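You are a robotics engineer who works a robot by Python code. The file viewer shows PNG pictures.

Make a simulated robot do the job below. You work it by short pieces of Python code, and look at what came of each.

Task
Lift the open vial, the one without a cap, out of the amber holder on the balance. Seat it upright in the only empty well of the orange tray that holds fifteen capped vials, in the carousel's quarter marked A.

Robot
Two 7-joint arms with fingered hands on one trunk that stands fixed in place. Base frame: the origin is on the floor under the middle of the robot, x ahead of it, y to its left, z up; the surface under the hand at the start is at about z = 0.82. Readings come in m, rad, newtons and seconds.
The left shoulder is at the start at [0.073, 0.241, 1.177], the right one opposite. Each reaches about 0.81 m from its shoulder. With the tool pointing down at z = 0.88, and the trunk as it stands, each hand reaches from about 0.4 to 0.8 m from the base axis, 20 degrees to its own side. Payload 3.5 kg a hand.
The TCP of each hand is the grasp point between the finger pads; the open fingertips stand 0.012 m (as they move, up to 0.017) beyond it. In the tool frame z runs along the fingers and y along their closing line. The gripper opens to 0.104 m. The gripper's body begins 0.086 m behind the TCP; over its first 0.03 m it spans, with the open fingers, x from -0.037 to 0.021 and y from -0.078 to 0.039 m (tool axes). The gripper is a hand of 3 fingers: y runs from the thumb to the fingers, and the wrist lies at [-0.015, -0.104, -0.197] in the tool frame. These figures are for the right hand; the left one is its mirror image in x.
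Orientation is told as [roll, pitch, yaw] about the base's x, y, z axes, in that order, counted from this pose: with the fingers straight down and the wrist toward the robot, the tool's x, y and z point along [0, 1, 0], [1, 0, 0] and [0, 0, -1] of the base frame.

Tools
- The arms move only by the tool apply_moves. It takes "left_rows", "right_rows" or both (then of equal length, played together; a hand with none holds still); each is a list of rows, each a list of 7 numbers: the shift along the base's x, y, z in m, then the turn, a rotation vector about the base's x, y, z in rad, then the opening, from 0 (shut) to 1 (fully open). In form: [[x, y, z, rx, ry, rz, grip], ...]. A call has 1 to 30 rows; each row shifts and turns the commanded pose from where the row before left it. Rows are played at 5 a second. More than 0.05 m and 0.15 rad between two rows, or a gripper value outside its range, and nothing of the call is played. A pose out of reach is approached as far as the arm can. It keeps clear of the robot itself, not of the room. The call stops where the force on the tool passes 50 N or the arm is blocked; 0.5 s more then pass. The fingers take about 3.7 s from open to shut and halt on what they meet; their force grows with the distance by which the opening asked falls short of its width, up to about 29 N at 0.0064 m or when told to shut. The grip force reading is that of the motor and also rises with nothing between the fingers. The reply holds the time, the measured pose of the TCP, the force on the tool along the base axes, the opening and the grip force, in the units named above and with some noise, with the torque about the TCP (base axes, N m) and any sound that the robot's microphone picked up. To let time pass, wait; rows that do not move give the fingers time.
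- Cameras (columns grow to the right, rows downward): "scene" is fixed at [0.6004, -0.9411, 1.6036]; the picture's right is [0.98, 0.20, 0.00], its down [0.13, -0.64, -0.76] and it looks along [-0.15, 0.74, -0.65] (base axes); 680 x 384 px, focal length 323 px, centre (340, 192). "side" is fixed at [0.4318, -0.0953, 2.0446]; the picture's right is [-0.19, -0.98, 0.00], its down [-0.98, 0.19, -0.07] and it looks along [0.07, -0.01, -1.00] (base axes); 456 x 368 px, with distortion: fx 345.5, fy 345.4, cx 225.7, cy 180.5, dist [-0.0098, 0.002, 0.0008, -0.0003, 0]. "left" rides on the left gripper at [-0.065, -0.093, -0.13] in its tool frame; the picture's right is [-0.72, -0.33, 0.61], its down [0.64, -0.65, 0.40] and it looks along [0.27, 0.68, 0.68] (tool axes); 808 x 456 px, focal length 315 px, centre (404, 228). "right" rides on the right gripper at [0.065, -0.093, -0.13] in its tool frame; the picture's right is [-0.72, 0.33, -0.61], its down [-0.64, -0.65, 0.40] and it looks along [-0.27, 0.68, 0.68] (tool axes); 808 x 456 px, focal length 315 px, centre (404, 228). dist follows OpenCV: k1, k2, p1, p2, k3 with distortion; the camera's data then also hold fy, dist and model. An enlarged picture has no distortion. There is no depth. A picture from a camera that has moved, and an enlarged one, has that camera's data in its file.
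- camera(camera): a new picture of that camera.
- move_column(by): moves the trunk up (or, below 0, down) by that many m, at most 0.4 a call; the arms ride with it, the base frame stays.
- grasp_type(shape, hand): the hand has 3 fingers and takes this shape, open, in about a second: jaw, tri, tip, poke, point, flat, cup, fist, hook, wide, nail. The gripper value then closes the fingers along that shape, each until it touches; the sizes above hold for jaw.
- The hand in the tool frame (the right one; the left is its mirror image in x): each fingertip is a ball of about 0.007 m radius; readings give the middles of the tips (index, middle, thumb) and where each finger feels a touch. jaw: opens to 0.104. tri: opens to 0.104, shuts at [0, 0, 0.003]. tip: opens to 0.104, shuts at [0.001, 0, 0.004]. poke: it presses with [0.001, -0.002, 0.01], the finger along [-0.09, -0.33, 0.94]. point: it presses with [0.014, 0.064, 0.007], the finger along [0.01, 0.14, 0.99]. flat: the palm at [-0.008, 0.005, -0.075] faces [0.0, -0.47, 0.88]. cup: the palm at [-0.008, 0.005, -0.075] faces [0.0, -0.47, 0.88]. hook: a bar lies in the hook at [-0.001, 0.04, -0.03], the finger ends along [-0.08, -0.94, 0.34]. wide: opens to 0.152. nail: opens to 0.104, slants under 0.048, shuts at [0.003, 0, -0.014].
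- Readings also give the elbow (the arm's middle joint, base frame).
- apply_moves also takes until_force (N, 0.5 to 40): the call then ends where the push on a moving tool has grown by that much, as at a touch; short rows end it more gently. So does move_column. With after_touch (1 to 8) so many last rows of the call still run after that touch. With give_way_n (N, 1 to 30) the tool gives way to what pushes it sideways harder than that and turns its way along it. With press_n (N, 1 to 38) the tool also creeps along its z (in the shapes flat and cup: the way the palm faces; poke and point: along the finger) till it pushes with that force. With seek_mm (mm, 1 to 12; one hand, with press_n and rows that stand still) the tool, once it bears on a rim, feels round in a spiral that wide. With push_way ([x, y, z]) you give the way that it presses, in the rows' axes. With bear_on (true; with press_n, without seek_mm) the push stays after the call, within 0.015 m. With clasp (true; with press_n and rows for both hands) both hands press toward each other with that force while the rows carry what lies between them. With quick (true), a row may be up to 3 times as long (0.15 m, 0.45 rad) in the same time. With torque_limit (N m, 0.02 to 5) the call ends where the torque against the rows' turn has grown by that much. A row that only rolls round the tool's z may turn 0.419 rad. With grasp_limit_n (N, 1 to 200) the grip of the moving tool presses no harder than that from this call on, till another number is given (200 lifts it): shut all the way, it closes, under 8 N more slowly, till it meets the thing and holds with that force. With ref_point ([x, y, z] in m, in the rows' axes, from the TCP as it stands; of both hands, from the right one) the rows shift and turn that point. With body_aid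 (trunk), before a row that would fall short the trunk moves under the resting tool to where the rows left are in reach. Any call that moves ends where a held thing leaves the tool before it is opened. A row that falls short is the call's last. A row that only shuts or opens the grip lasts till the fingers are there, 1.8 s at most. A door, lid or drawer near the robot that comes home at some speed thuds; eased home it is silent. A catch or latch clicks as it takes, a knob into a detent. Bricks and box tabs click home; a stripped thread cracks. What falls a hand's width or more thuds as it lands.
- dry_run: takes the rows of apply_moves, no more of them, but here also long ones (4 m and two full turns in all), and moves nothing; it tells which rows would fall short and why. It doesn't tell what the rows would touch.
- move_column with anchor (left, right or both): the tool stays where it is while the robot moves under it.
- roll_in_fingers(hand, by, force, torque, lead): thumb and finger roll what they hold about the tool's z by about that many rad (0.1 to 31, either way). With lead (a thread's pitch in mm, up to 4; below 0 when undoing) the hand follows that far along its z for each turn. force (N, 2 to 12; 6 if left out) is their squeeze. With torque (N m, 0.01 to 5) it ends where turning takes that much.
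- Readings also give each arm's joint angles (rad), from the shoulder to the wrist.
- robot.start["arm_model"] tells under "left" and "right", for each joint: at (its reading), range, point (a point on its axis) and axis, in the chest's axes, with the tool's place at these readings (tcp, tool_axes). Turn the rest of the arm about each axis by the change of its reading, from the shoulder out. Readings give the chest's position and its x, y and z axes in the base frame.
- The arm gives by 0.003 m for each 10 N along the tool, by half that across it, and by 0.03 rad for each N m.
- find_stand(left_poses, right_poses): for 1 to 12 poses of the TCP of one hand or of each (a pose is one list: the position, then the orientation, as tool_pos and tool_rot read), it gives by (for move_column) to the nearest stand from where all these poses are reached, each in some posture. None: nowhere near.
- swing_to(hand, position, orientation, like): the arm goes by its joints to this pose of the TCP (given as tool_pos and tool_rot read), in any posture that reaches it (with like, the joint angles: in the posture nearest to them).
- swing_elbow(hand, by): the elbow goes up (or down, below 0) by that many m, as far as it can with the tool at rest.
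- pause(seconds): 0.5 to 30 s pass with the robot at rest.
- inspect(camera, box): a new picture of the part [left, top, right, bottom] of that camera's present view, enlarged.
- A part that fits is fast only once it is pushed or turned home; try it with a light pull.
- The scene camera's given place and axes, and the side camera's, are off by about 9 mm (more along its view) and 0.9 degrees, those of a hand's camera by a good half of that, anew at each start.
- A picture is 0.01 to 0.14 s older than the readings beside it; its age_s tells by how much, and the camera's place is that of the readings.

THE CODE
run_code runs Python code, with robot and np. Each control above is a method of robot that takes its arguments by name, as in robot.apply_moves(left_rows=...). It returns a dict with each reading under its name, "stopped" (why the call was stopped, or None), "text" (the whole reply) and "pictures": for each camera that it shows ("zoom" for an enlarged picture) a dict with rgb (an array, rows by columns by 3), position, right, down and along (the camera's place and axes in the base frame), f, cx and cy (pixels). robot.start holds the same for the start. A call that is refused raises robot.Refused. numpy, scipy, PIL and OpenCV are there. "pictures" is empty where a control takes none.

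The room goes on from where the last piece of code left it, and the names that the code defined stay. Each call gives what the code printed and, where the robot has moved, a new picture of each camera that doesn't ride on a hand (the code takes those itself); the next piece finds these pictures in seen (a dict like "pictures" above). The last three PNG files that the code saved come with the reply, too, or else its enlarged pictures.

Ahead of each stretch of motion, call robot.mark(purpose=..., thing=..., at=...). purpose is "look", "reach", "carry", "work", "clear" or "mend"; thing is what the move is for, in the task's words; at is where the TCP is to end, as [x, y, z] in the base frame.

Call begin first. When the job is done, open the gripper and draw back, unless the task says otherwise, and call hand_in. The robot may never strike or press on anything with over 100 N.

Request:
begin()

```text
The code runs in /workdir/runs/start0.
clock: 0.0
left_tool_pos: [0.4612, 0.0297, 1.2342]
left_tool_rot: [0.0, 0.0, 0.002]
left_force: [0.3, -1.1, -0.3]
left_ft_torque: [-0.02, 0.0, 0.0]
left_grip_width: 0.1039
left_grasp_force: 0.0
left_shape: jaw
left_fingertips: [[-0.0058, 0.0582, 0.0027], [0.0112, 0.0589, 0.0036], [-0.0003, -0.0587, 0.0017]]
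left_joint angles: [2.25, 0.305, -1.323, 1.689, -1.658, 1.794, -1.78]
left_elbow: [0.3251, 0.3064, 1.3355]
right_tool_pos: [0.3994, -0.3362, 1.2622]
right_tool_rot: [-0.001, 0.0, 0.002]
right_force: [-0.3, 0.6, -0.3]
right_ft_torque: [-0.02, 0.0, 0.01]
right_grip_width: 0.1038
right_grasp_force: 0.0
right_shape: jaw
right_fingertips: [[0.0057, 0.0579, 0.0026], [-0.011, 0.0588, 0.0038], [-0.0002, -0.0585, 0.0022]]
right_joint angles: [0.34, 2.192, 0.435, 1.939, 2.065, -1.293, 0.572]
right_elbow: [0.0631, -0.479, 1.3655]
trunk travel left (down, up): [-0.274, 0.48]
chest position: [0.054, 0.0003, 1.1808]
chest axes: [[0.9888, 0.0002, -0.1489], [-0.0002, 1.0, 0.0], [0.1489, 0.0, 0.9888]]
at 0 s; pictures: scene, side
```

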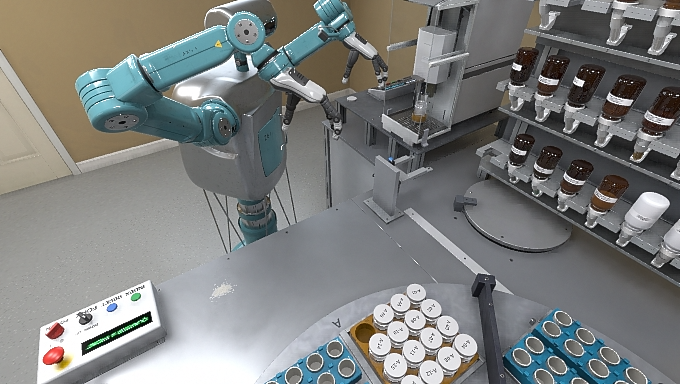

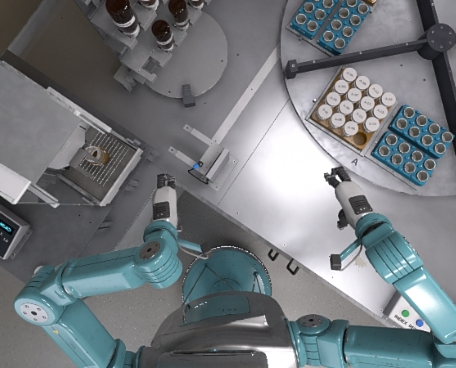

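```python
from PIL import Image
import cv2
def save(p,name,scale=1):
    im=Image.fromarray(p['rgb'])
    if scale!=1: im=im.resize((int(im.width*scale),int(im.height*scale)),Image.LANCZOS)
    im.save(name)
print(robot.start.keys())
print(robot.start['arm_model'])
for k,p in robot.start['pictures'].items():
    print(k,{a:b for a,b in p.items() if a!='rgb'})
z1=robot.inspect(camera='scene',box=[360,20,500,160])['pictures']['zoom']
z2=robot.inspect(camera='side',box=[40,100,160,220])['pictures']['zoom']
z3=robot.inspect(camera='scene',box=[330,270,490,384])['pictures']['zoom']
print({a:b for a,b in z1.items() if a!='rgb'}, z1['rgb'].shape)
save(z1,'a.png');save(z2,'b.png');save(z3,'c.png')
```

```text
dict_keys(['stopped', 'text', 'clock', 'left_tool_pos', 'left_tool_rot', 'left_force', 'left_ft_torque', 'left_grip_width', 'left_grasp_force', 'left_shape', 'left_fingertips', 'left_joint angles', 'left_elbow', 'right_tool_pos', 'right_tool_rot', 'right_force', 'right_ft_torque', 'right_grip_width', 'right_grasp_force', 'right_shape', 'right_fingertips', 'right_joint angles', 'right_elbow', 'trunk travel left (down, up)', 'chest position', 'chest axes', 'pictures', 'arm_model'])
{'left': {'at': [2.24938, 0.30491, -1.32348, 1.68896, -1.65876, 1.7942, -1.77989], 'range': [[-1.15192, 2.96706], [-0.40143, 2.56563], [-2.56563, 2.56563], [0.03491, 2.51327], [-2.86234, 2.86234], [-2.00713, 2.00713], [-3.00197, 3.00197]], 'point': [[0.02, 0.1735, 0.0], [0.02, 0.2405, 0.0], [0.0872, 0.2677, 0.0542], [0.246, 0.3045, 0.1913], [0.2661, 0.2249, 0.2364], [0.2633, 0.0444, 0.2932], [0.3025, 0.0444, 0.2547]], 'axis': [[0.0, -1.0, 0.0], [-0.6277, 0.0, 0.7785], [-0.7426, -0.3001, -0.5988], [0.6658, -0.2335, -0.7086], [0.0151, 0.9538, -0.3001], [0.6846, 0.2089, 0.6983], [-0.714, -0.0006, 0.7002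]], 'slides': [False, False, False, False, False, False, False], 'tcp': [0.3959, 0.0294, 0.1137], 'tool_axes': [[-0.0013, 1.0, -0.0004], [0.9889, 0.0014, 0.1488], [0.1488, -0.0002, -0.9889]]}, 'right': {'at': [0.34034, 2.19231, 0.43441, 1.93924, 2.06542, -1.29381, 0.57177], 'range': [[-1.15192, 2.96706], [-0.40143, 2.56563], [-2.56563, 2.56563], [0.03491, 2.51327], [-2.86234, 2.86234], [-2.00713, 2.00713], [-3.00197, 3.00197]], 'point': [[0.02, -0.1735, 0.0], [0.02, -0.2405, 0.0], [0.0024, -0.3141, 0.0497], [-0.0174, -0.4787, 0.1835], [0.0529, -0.4515, 0.2391], [0.197, -0.3528, 0.3121], [0.2362, -0.3527, 0.2736]], 'axis': [[0.0, -1.0, 0.0], [-0.9426, 0.0, -0.3339], [-0.1944, -0.813, 0.5489], [-0.643, 0.5282, 0.5546], [0.7611, 0.5215, 0.3858], [0.3804, -0.8406, 0.3857], [0.7135, 0.0014, -0.7006]], 'slides': [False, False, False, False, False, False, False], 'tcp': [0.3295, -0.3374, 0.1325], 'tool_axes': [[-0.0014, 1.0, 0.0005], [0.989, 0.0014, 0.1482], [0.1482, 0.0007, -0.989]]}}
scene {'position': array([ 0.6004, -0.9411,  1.6036]), 'right': array([0.9796, 0.2008, 0.    ]), 'down': array([ 0.1307, -0.6379, -0.759 ]), 'along': array([-0.1524,  0.7435, -0.6511]), 'f': 322.7, 'cx': 340.0, 'cy': 192.0, 'age_s': 0.122}
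right {'position': array([ 0.3052, -0.273 ,  1.3924]), 'right': array([ 0.3273, -0.7196,  0.6124]), 'down': array([-0.6532, -0.6406, -0.4036]), 'along': array([ 0.6827, -0.2679, -0.6798]), 'f': 314.6, 'cx': 404.0, 'cy': 228.0, 'age_s': 0.103}
left {'position': array([ 0.3682, -0.0364,  1.3624]), 'right': array([-0.3241, -0.7191, -0.6147]), 'down': array([-0.6527,  0.6403, -0.4049]), 'along': array([ 0.6848,  0.27  , -0.6769]), 'f': 314.6, 'cx': 404.0, 'cy': 228.0, 'age_s': 0.102}
side {'position': array([ 0.4318, -0.0953,  2.0446]), 'right': array([-0.1907, -0.9816,  0.    ]), 'down': array([-0.979 ,  0.1902, -0.0729]), 'along': array([ 0.0716, -0.0139, -0.9973]), 'f': 345.5, 'cx': 225.7, 'cy': 180.5, 'fy': 345.4, 'dist': array([-0.0098,  0.002 ,  0.0008, -0.0003,  0.    ]), 'model': 'radial', 'age_s': 0.098}
{'position': array([ 0.6004, -0.9411,  1.6036]), 'right': array([0.9796, 0.2008, 0.    ]), 'down': array([ 0.1307, -0.6379, -0.759 ]), 'along': array([-0.1524,  0.7435, -0.6511]), 'f': 885.0, 'cx': 93.1, 'cy': 471.8, 'age_s': 0.122} (384, 680, 3)
at 0 s; pictures: a.png, b.png, c.png
```

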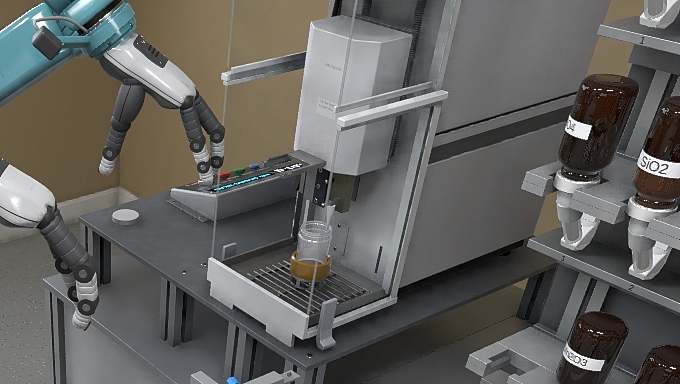

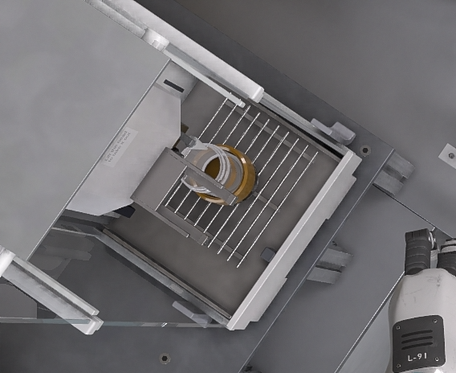

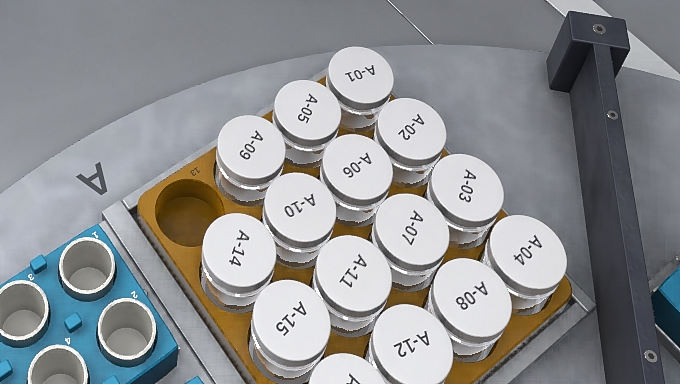

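```python
z1=robot.inspect(camera='scene',box=[375,70,475,150])['pictures']['zoom']
save(z1,'a.png',2)
L=robot.camera(camera='left')['pictures']['left']
R=robot.camera(camera='right')['pictures']['right']
save(L,'b.png',1.5);save(R,'c.png',1.5)
```

```text
at 0 s; pictures: a.png, b.png, c.png
```

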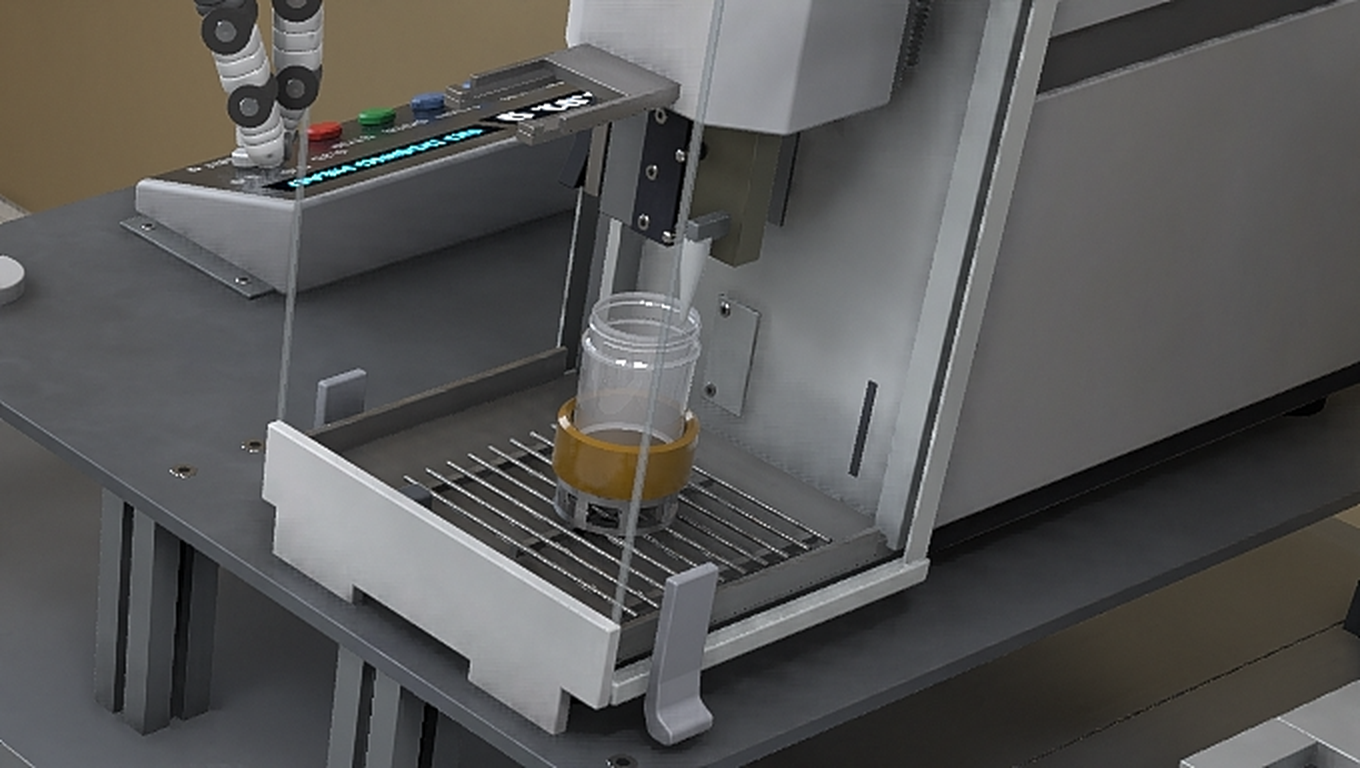

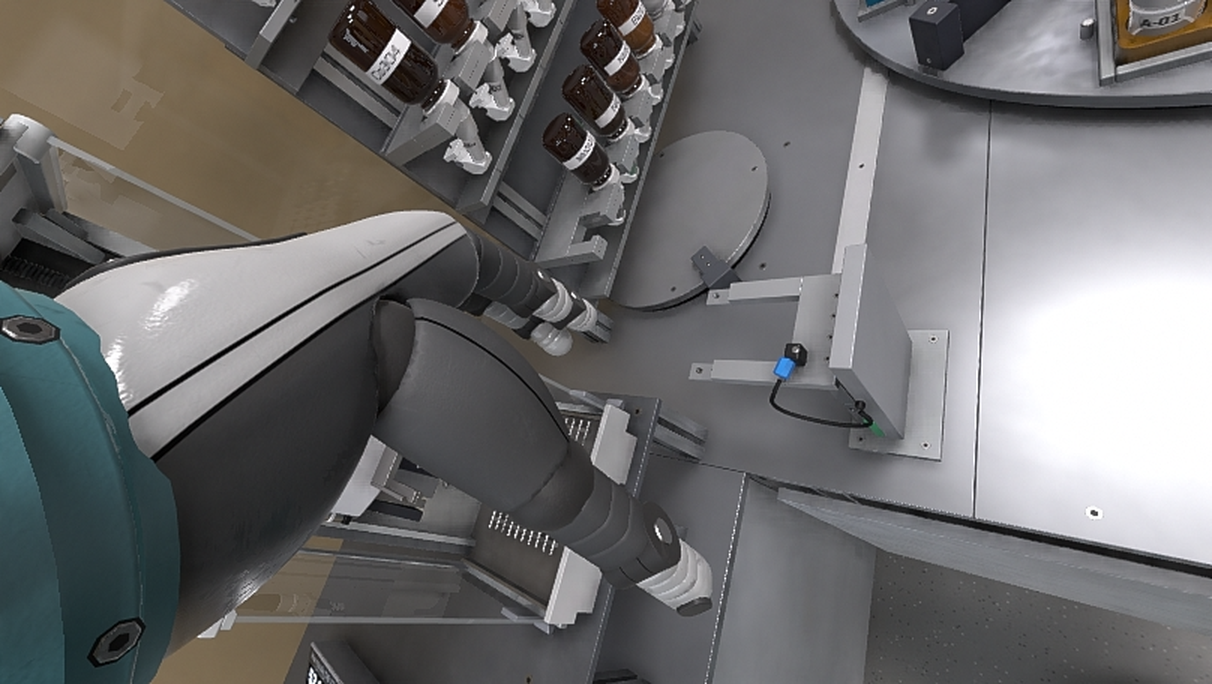

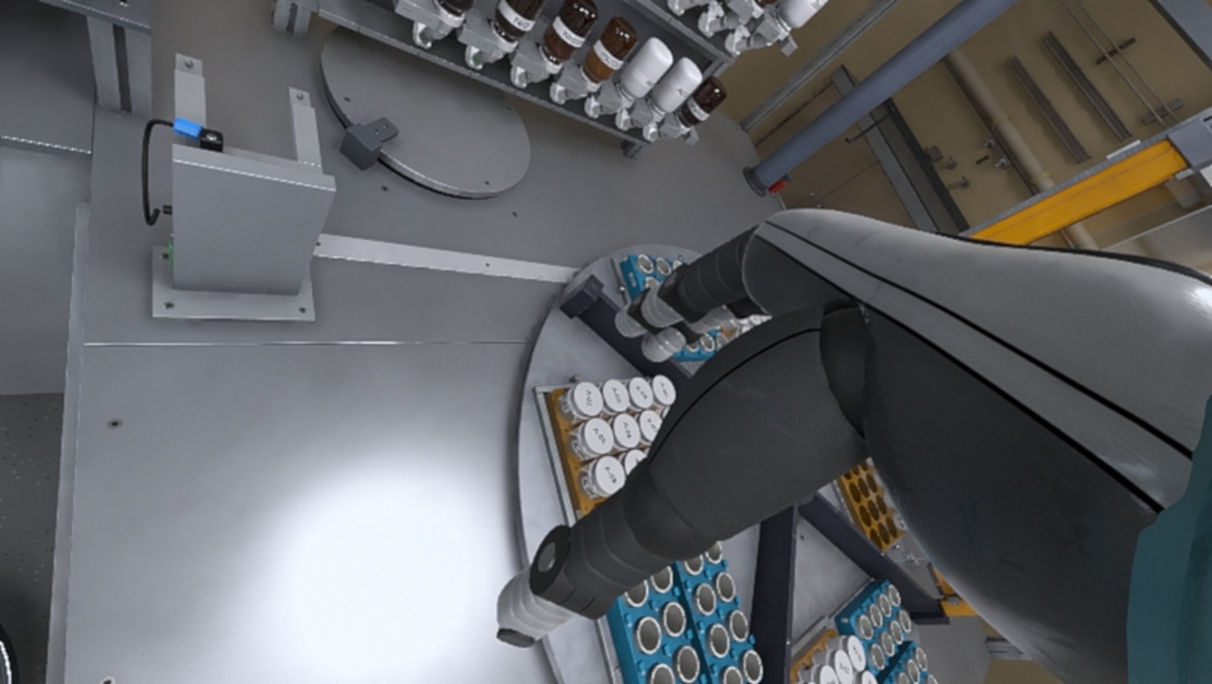

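```python
def ray(p,u,v):
    x=(u-p['cx'])/p['f']; y=(v-p['cy'])/p.get('fy',p['f'])
    if 'dist' in p:
        K=np.array([[p['f'],0,p['cx']],[0,p['fy'],p['cy']],[0,0,1]])
        x,y=cv2.undistortPoints(np.array([[[u,v]]],float),K,np.array(p['dist']))[0,0]
    d=x*np.array(p['right'])+y*np.array(p['down'])+np.array(p['along'])
    return np.array(p['position']),d/np.linalg.norm(d)
def tri(*rs):
    A=np.zeros((3,3));b=np.zeros(3)
    for o,d in rs:
        M=np.eye(3)-np.outer(d,d);A+=M;b+=M@o
    X=np.linalg.solve(A,b)
    return X,[np.linalg.norm(np.cross(X-o,d)) for o,d in rs]
def onz(r,z):
    o,d=r;return o+d*(z-o[2])/d[2]
def proj(p,X):
    d=np.array(X)-p['position']
    zz=d@p['along']
    return np.stack([p['cx']+p['f']*(d@p['right'])/zz,p['cy']+p.get('fy',p['f'])*(d@p['down'])/zz],-1)
np.set_printoptions(precision=4,suppress=True)
Z={}
Z['sc_bal']=z1
Z['si_bal']=robot.inspect(camera='side',box=[60,128,136,189])['pictures']['zoom']
Z['si_tray']=robot.inspect(camera='side',box=[295,60,405,160])['pictures']['zoom']
Z['si_wide']=robot.inspect(camera='side',box=[0,60,240,260])['pictures']['zoom']
save(Z['si_bal'],'a.png',2);save(Z['si_tray'],'b.png',2);save(Z['si_wide'],'c.png',3)
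```

```text
at 0 s; pictures: a.png, b.png, c.png
```

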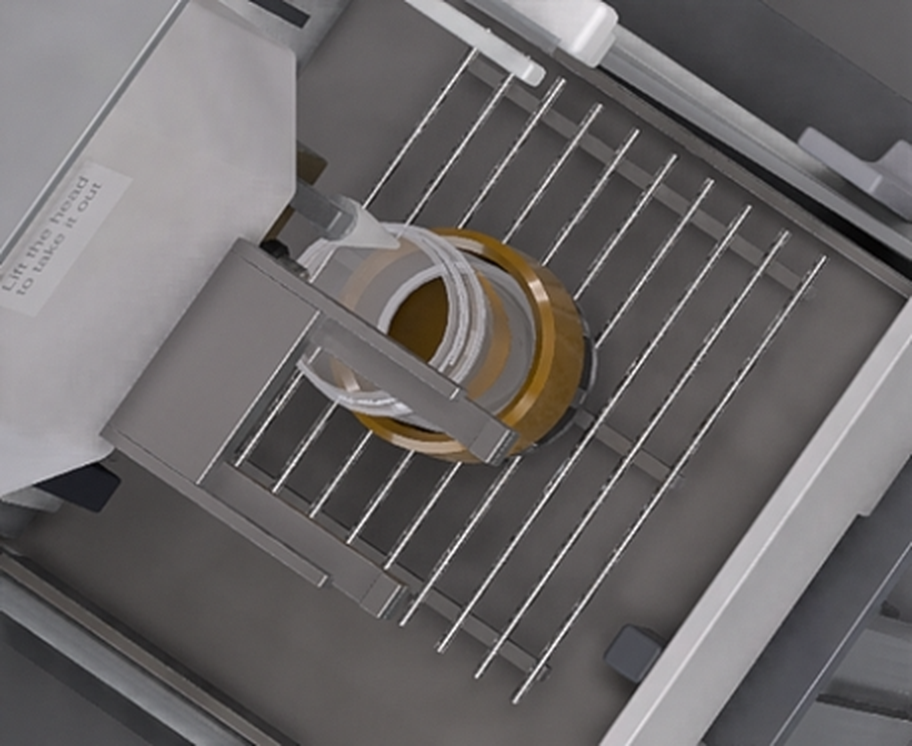

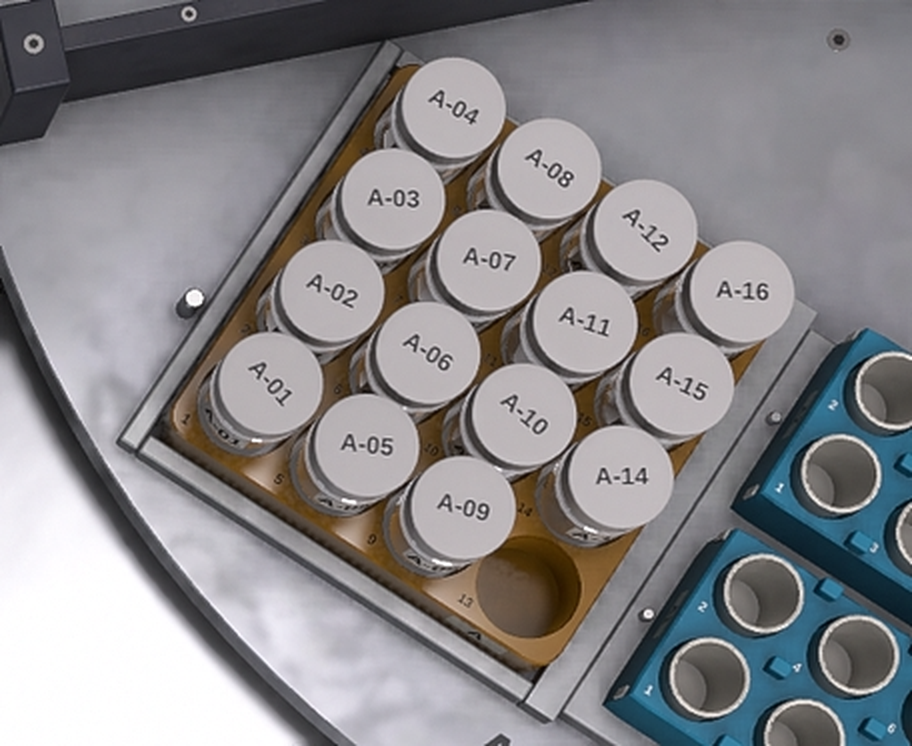

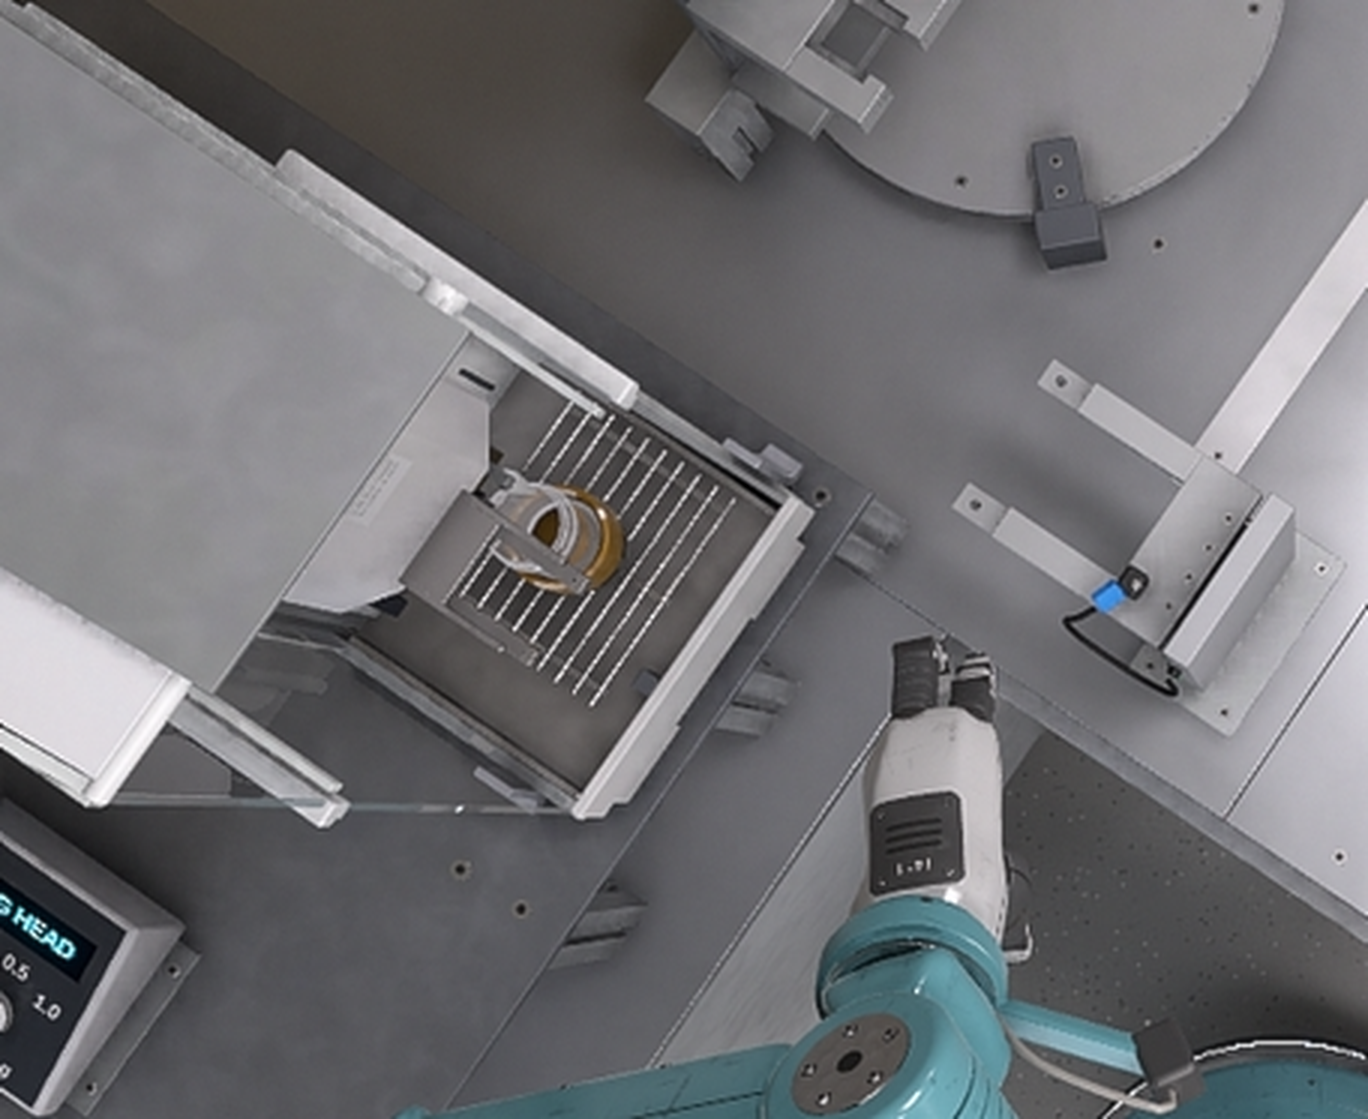

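```python
Z['sc_tray']=z3
def R_(k,u,v,s): return ray(Z[k],u/s,v/s)
def T(name,*a):
    X,e=tri(*[R_(*x) for x in a]);print(name,X,np.round(e,4));return X
T('rim',('sc_bal',645,316,2),('si_bal',390,318,2))
T('holder top',('sc_bal',627,422,2),('si_bal',452,342,2))
T('fork tip R',('sc_bal',525,128,2),('si_bal',503,448,2))
T('fork tip L',('sc_bal',452,92,2),('si_bal',393,603,2))
T('fork back R',('sc_bal',680,88,2),('si_bal',241,240,2))
T('fork back L',('sc_bal',583,44,2),('si_bal',103,438,2))
T('front L',('sc_bal',272,423,2),('si_wide',578,815,3))
T('front R',('sc_bal',615,627,2),('si_wide',803,503,3))
T('screw R',('sc_bal',620,763,2),('si_wide',821,496,3))
T('screw L1',('sc_bal',183,470,2),('si_wide',520,909,3))
T('screw L2',('sc_bal',252,446,2),('si_wide',461,869,3))
T('grid',('sc_bal',405,478,2),('si_bal',517,702,2))
for n,a,b in [('01',(361,75),(268,386)),('04',(527,252),(453,108)),('09',(250,147),(463,509)),('14',(238,249),(620,478)),('15',(291,321),(680,385)),('12',(408,345),(645,231))]:
    T(n,('sc_tray',*a,1),('si_tray',*b,2))
T('well',('sc_tray',189,212,1),('si_tray',528,586,2))
Z['sc_w']=robot.inspect(camera='scene',box=[300,0,530,230])['pictures']['zoom']
save(Z['sc_w'],'a.png',2)
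Z['sc_top']=robot.inspect(camera='scene',box=[360,0,500,90])['pictures']['zoom']
save(Z['sc_top'],'b.png',2)
Z['sc_st']=robot.inspect(camera='scene',box=[340,135,500,230])['pictures']['zoom']
save(Z['sc_st'],'c.png',2)
```

```text
rim [0.6625 0.2551 1.0565] [0.0104 0.0104]
holder top [0.6633 0.2573 1.0096] [0.0099 0.0099]
fork tip R [0.6066 0.2024 1.1499] [0.0084 0.0084]
fork tip L [0.5779 0.2315 1.1501] [0.0086 0.0086]
fork back R [0.6626 0.2509 1.1504] [0.0082 0.0082]
fork back L [0.6252 0.2873 1.151 ] [0.0084 0.0084]
front L [0.5163 0.2836 0.9817] [0.0113 0.0113]
front R [0.6629 0.1299 0.9876] [0.0114 0.0114]
screw R [0.6759 0.1315 0.9268] [0.0098 0.0098]
screw L1 [0.4736 0.3468 0.9225] [0.0119 0.0119]
screw L2 [0.5025 0.3768 0.9221] [0.0114 0.0114]
grid [0.576  0.2703 0.9687] [0.0106 0.0106]
01 [ 0.6852 -0.4804  0.9116] [0.0085 0.0085]
04 [ 0.7914 -0.5888  0.9162] [0.0064 0.0064]
09 [ 0.6129 -0.5528  0.9143] [0.0084 0.0084]
14 [ 0.6126 -0.6238  0.9167] [0.0082 0.0082]
15 [ 0.6485 -0.6599  0.9168] [0.0079 0.0079]
12 [ 0.7182 -0.6599  0.9185] [0.006 0.006]
well [ 0.5777 -0.5883  0.8791] [0.0089 0.0089]
at 0 s; pictures: a.png, b.png, c.png
```

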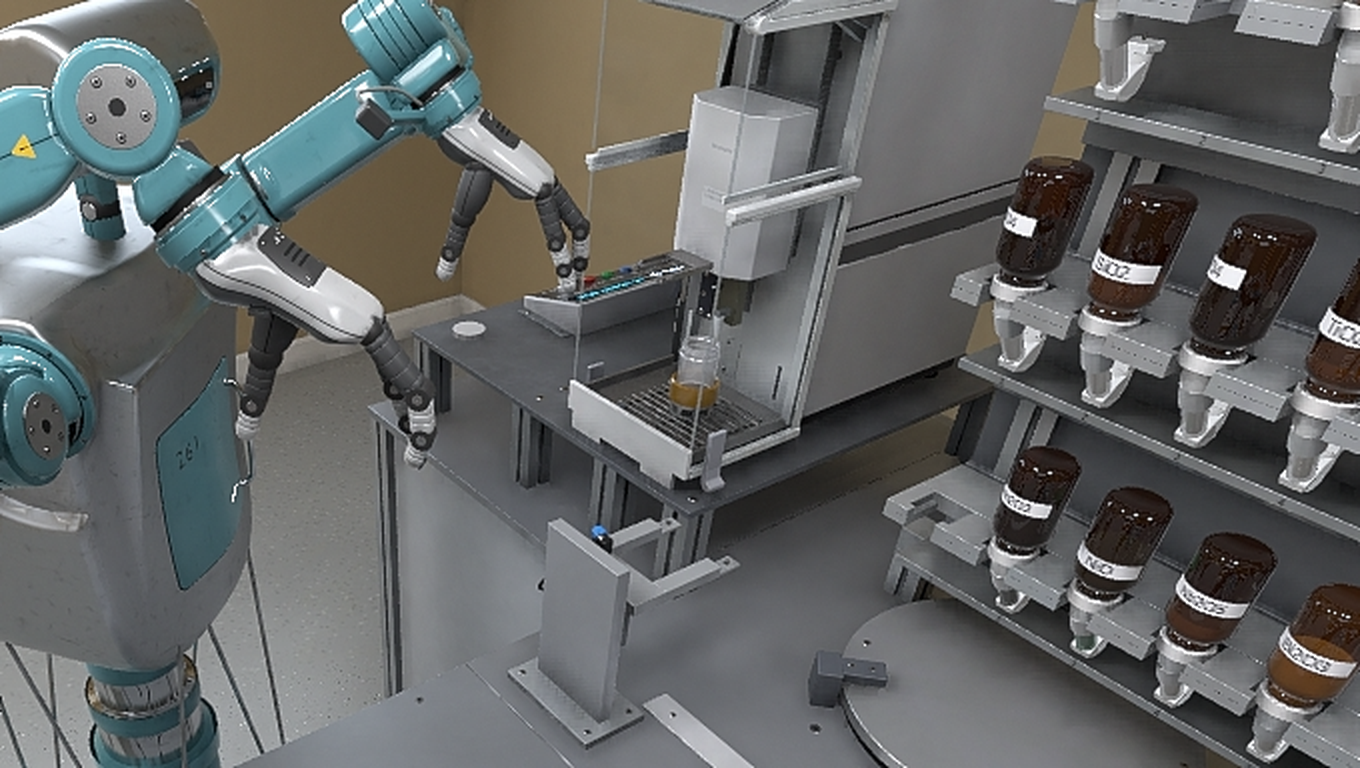

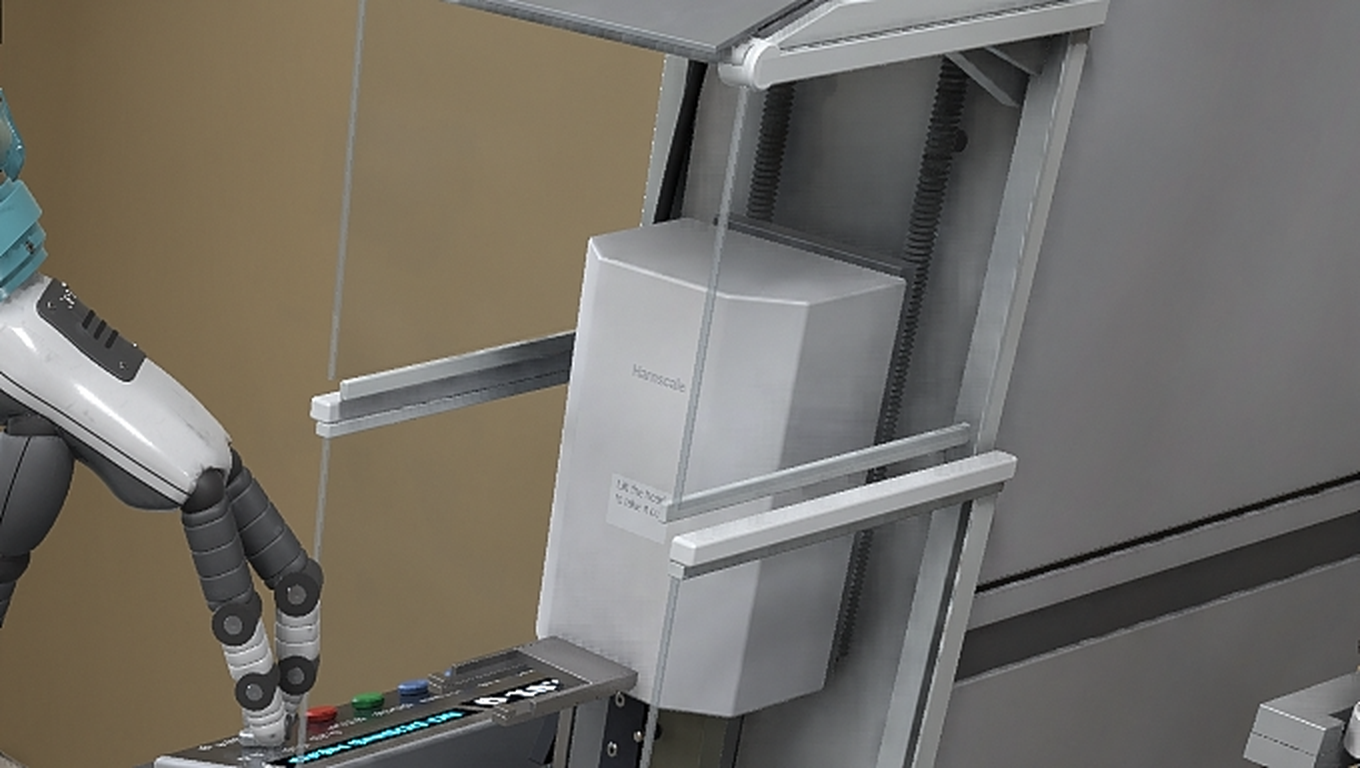

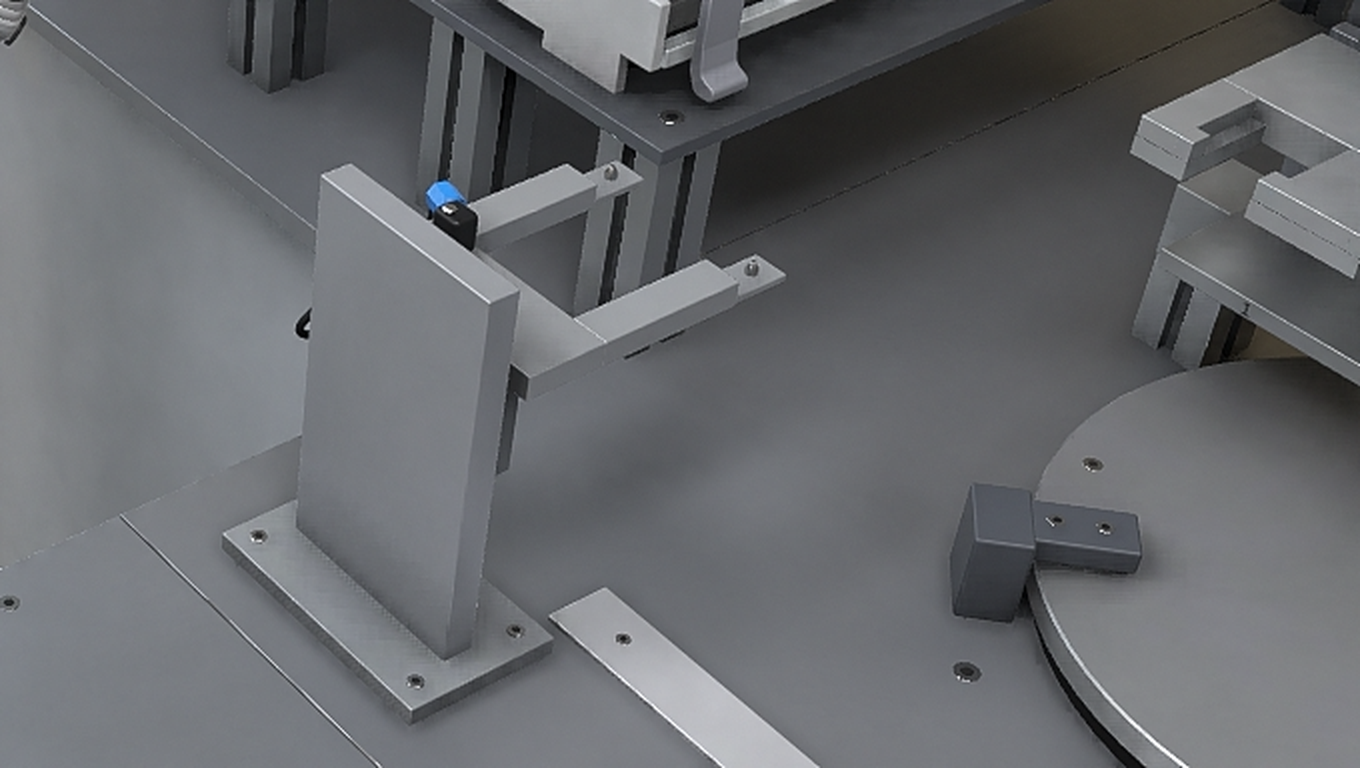

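```python
Z['L_st']=robot.inspect(camera='left',box=[400,60,808,360])['pictures']['zoom']
Z['R_st']=robot.inspect(camera='right',box=[40,10,450,300])['pictures']['zoom']
Z['si_mid']=robot.inspect(camera='side',box=[130,40,310,230])['pictures']['zoom']
save(Z['L_st'],'a.png',2);save(Z['R_st'],'b.png',2);save(Z['si_mid'],'c.png',3)
```

```text
at 0 s; pictures: a.png, b.png, c.png
```

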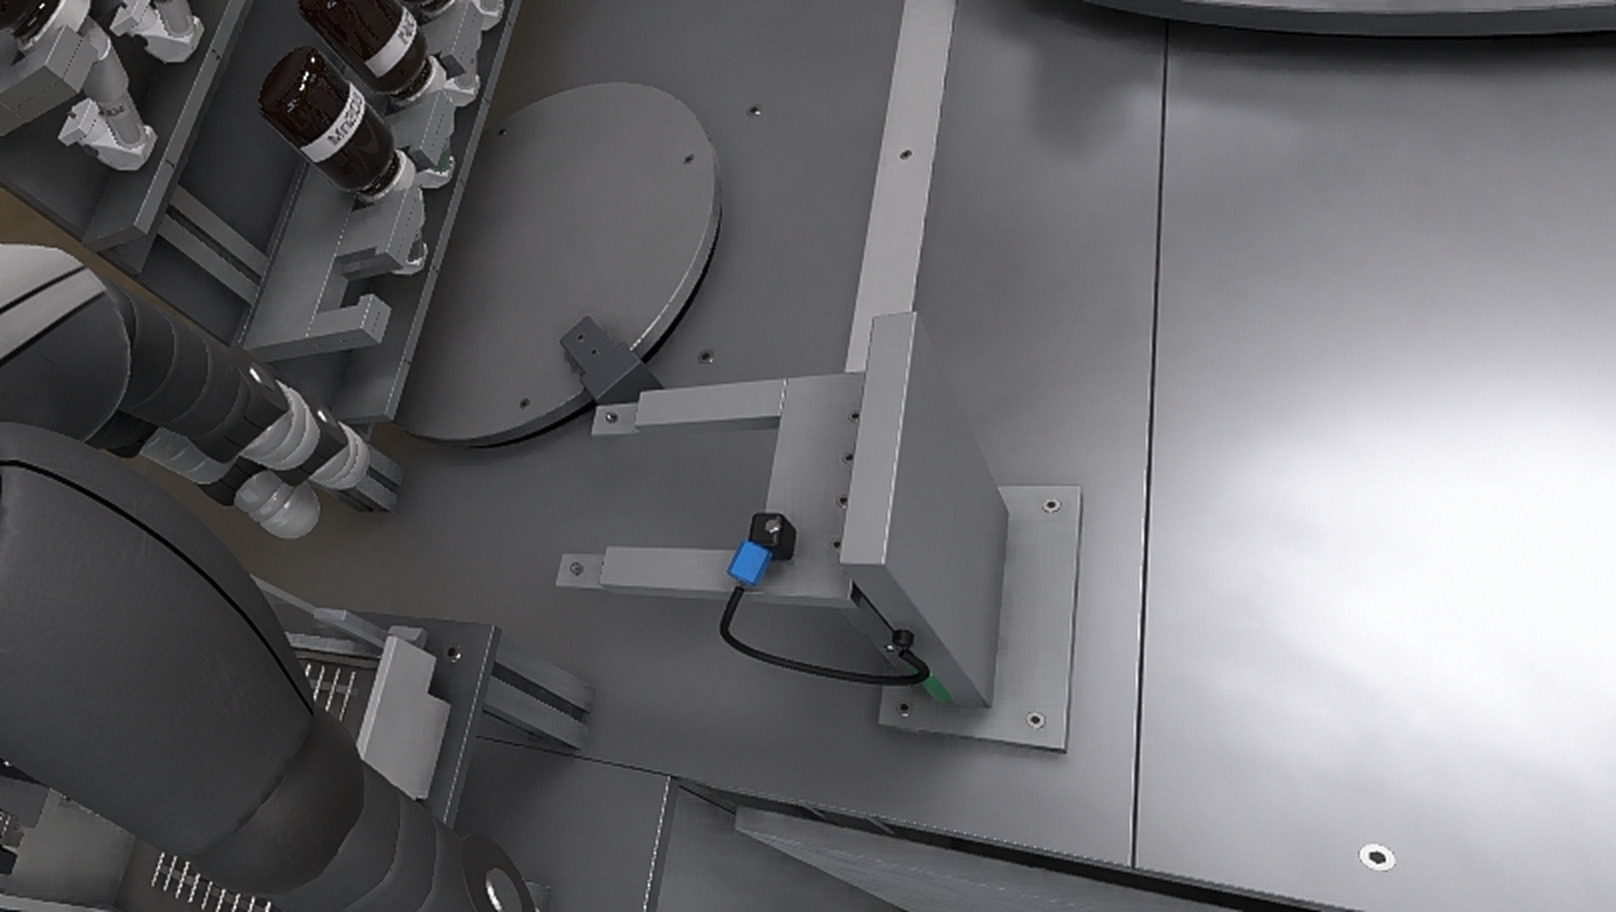

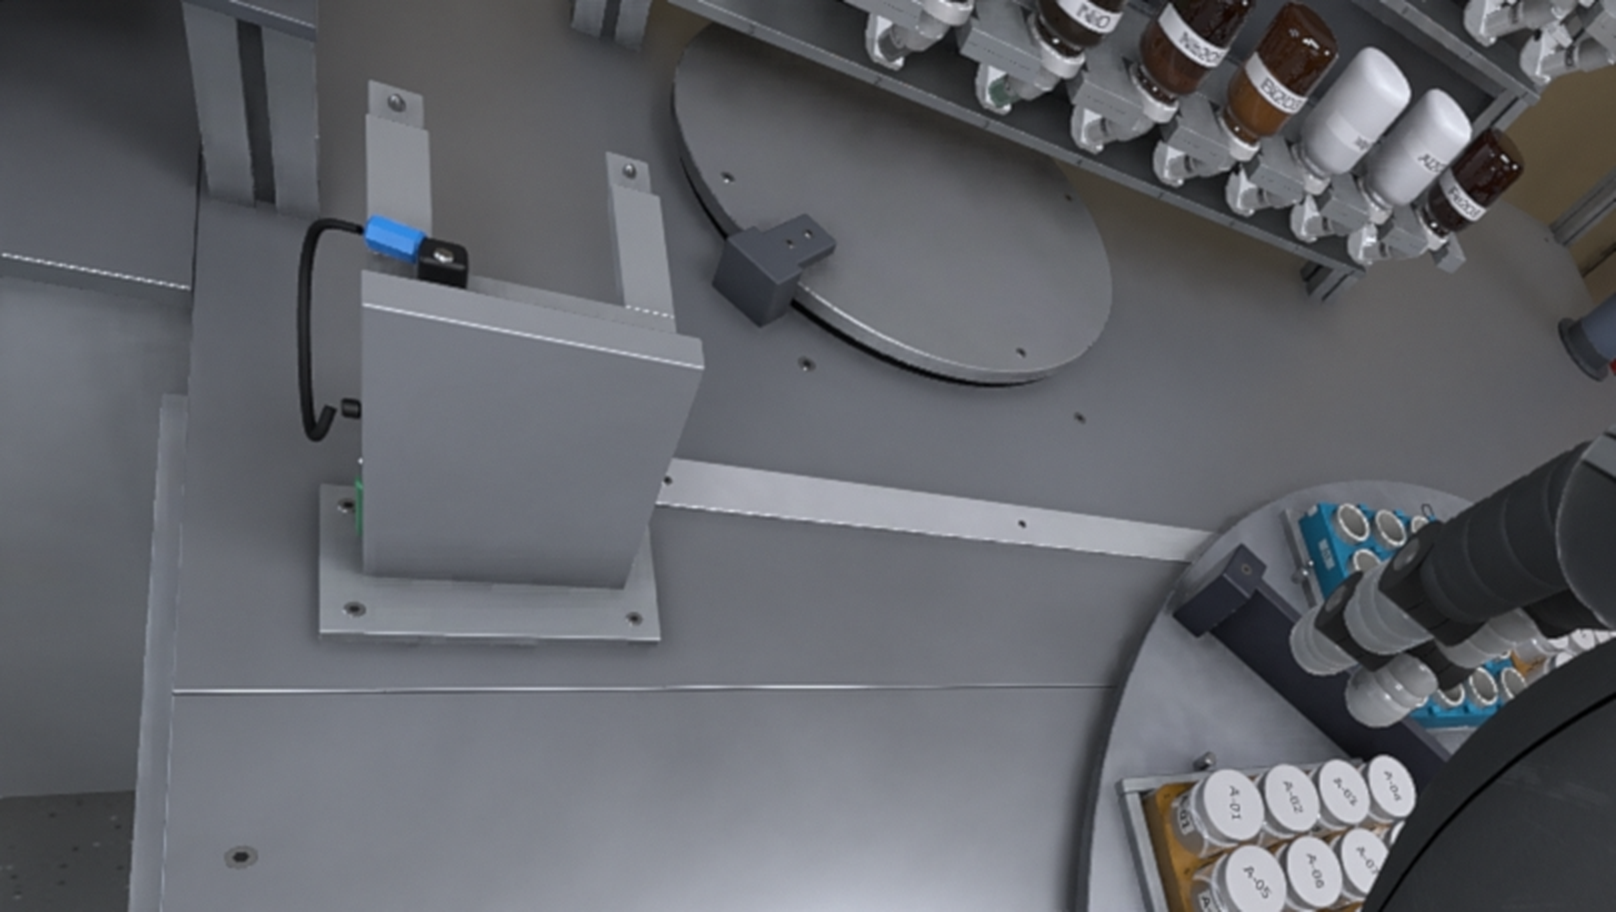

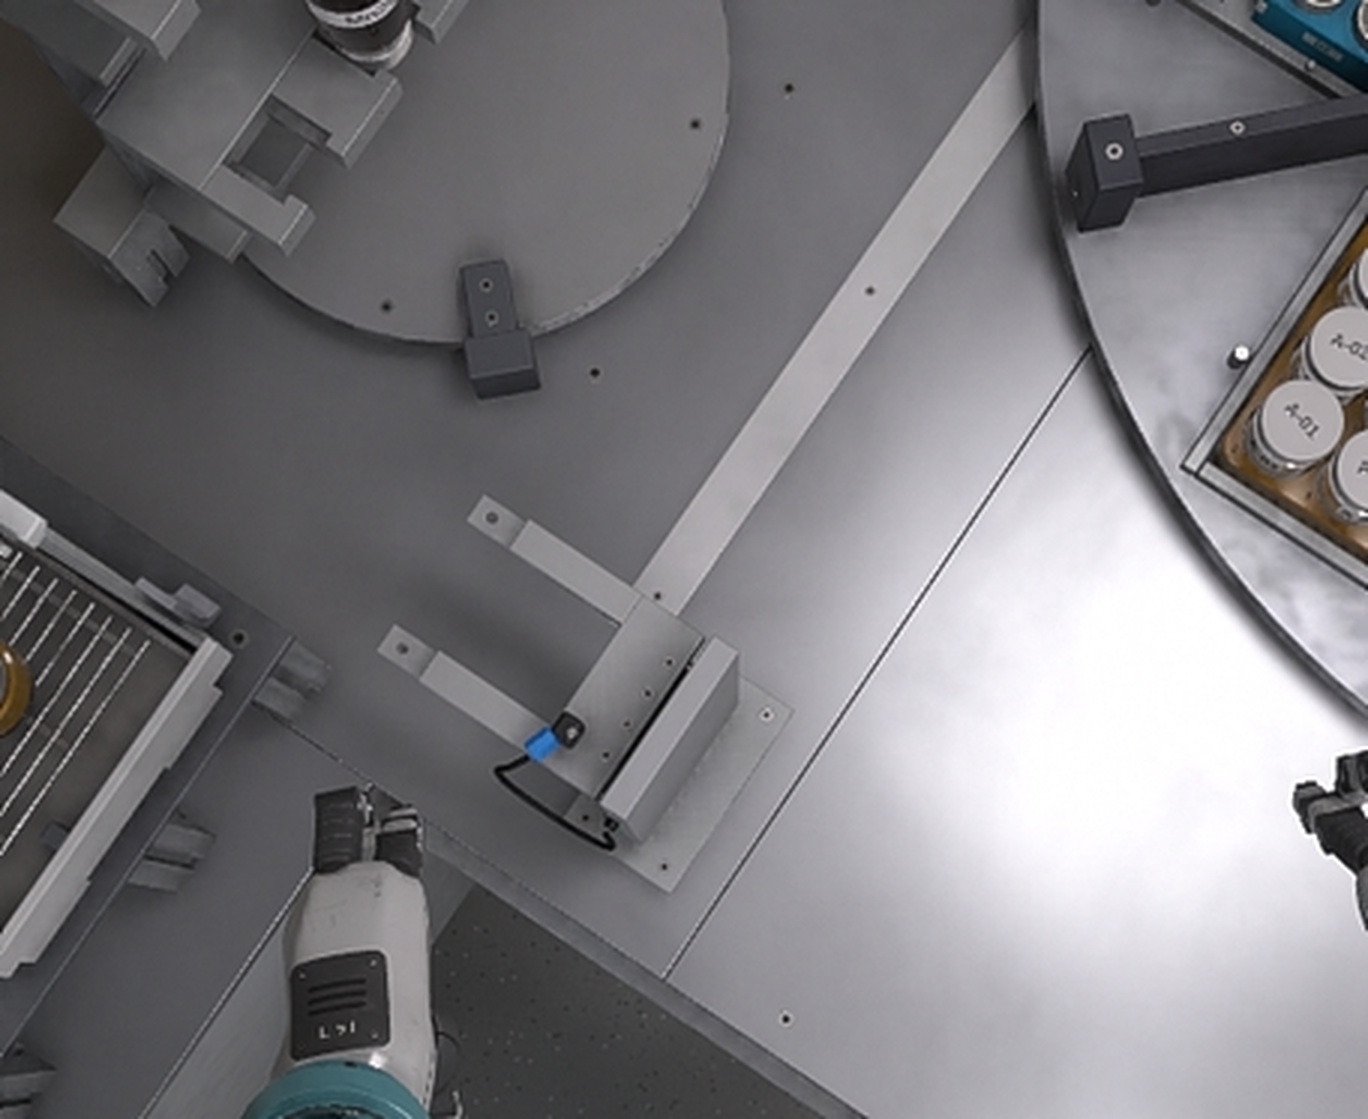

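```python
from scipy.spatial.transform import Rotation as Ro
from PIL import ImageDraw
R0=np.array([[0,1,0],[1,0,0],[0,0,-1]],float).T
def rot(rpy): return Ro.from_euler('xyz',rpy).as_matrix()@R0
def rpy(Rm): return Ro.from_matrix(Rm@R0.T).as_euler('xyz')
S=robot.start
def tips(S,h): return np.array(S[h+'_tool_pos'])+np.array(S[h+'_fingertips'])@rot(S[h+'_tool_rot']).T
def draw(p,pts,name,s=2,lines=()):
    im=Image.fromarray(p['rgb']);im=im.resize((int(im.width*s),int(im.height*s)),Image.LANCZOS);d=ImageDraw.Draw(im)
    for X in pts:
        u,v=proj(p,X)*s; d.ellipse([u-2,v-2,u+2,v+2],outline=(255,0,0))
    for l in lines:
        uv=proj(p,np.array(l))*s; d.line([tuple(x) for x in uv],fill=(0,255,0))
    im.save(name)
Z['sc_h']=robot.inspect(camera='scene',box=[270,55,400,145])['pictures']['zoom']
draw(Z['sc_h'],list(tips(S,'left'))+list(tips(S,'right')),'a.png')
Z['L0']=L;Z['R0']=R
draw(L,tips(S,'left'),'b.png');draw(R,tips(S,'right'),'c.png')
```

```text
at 0 s; pictures: a.png, b.png, c.png
```

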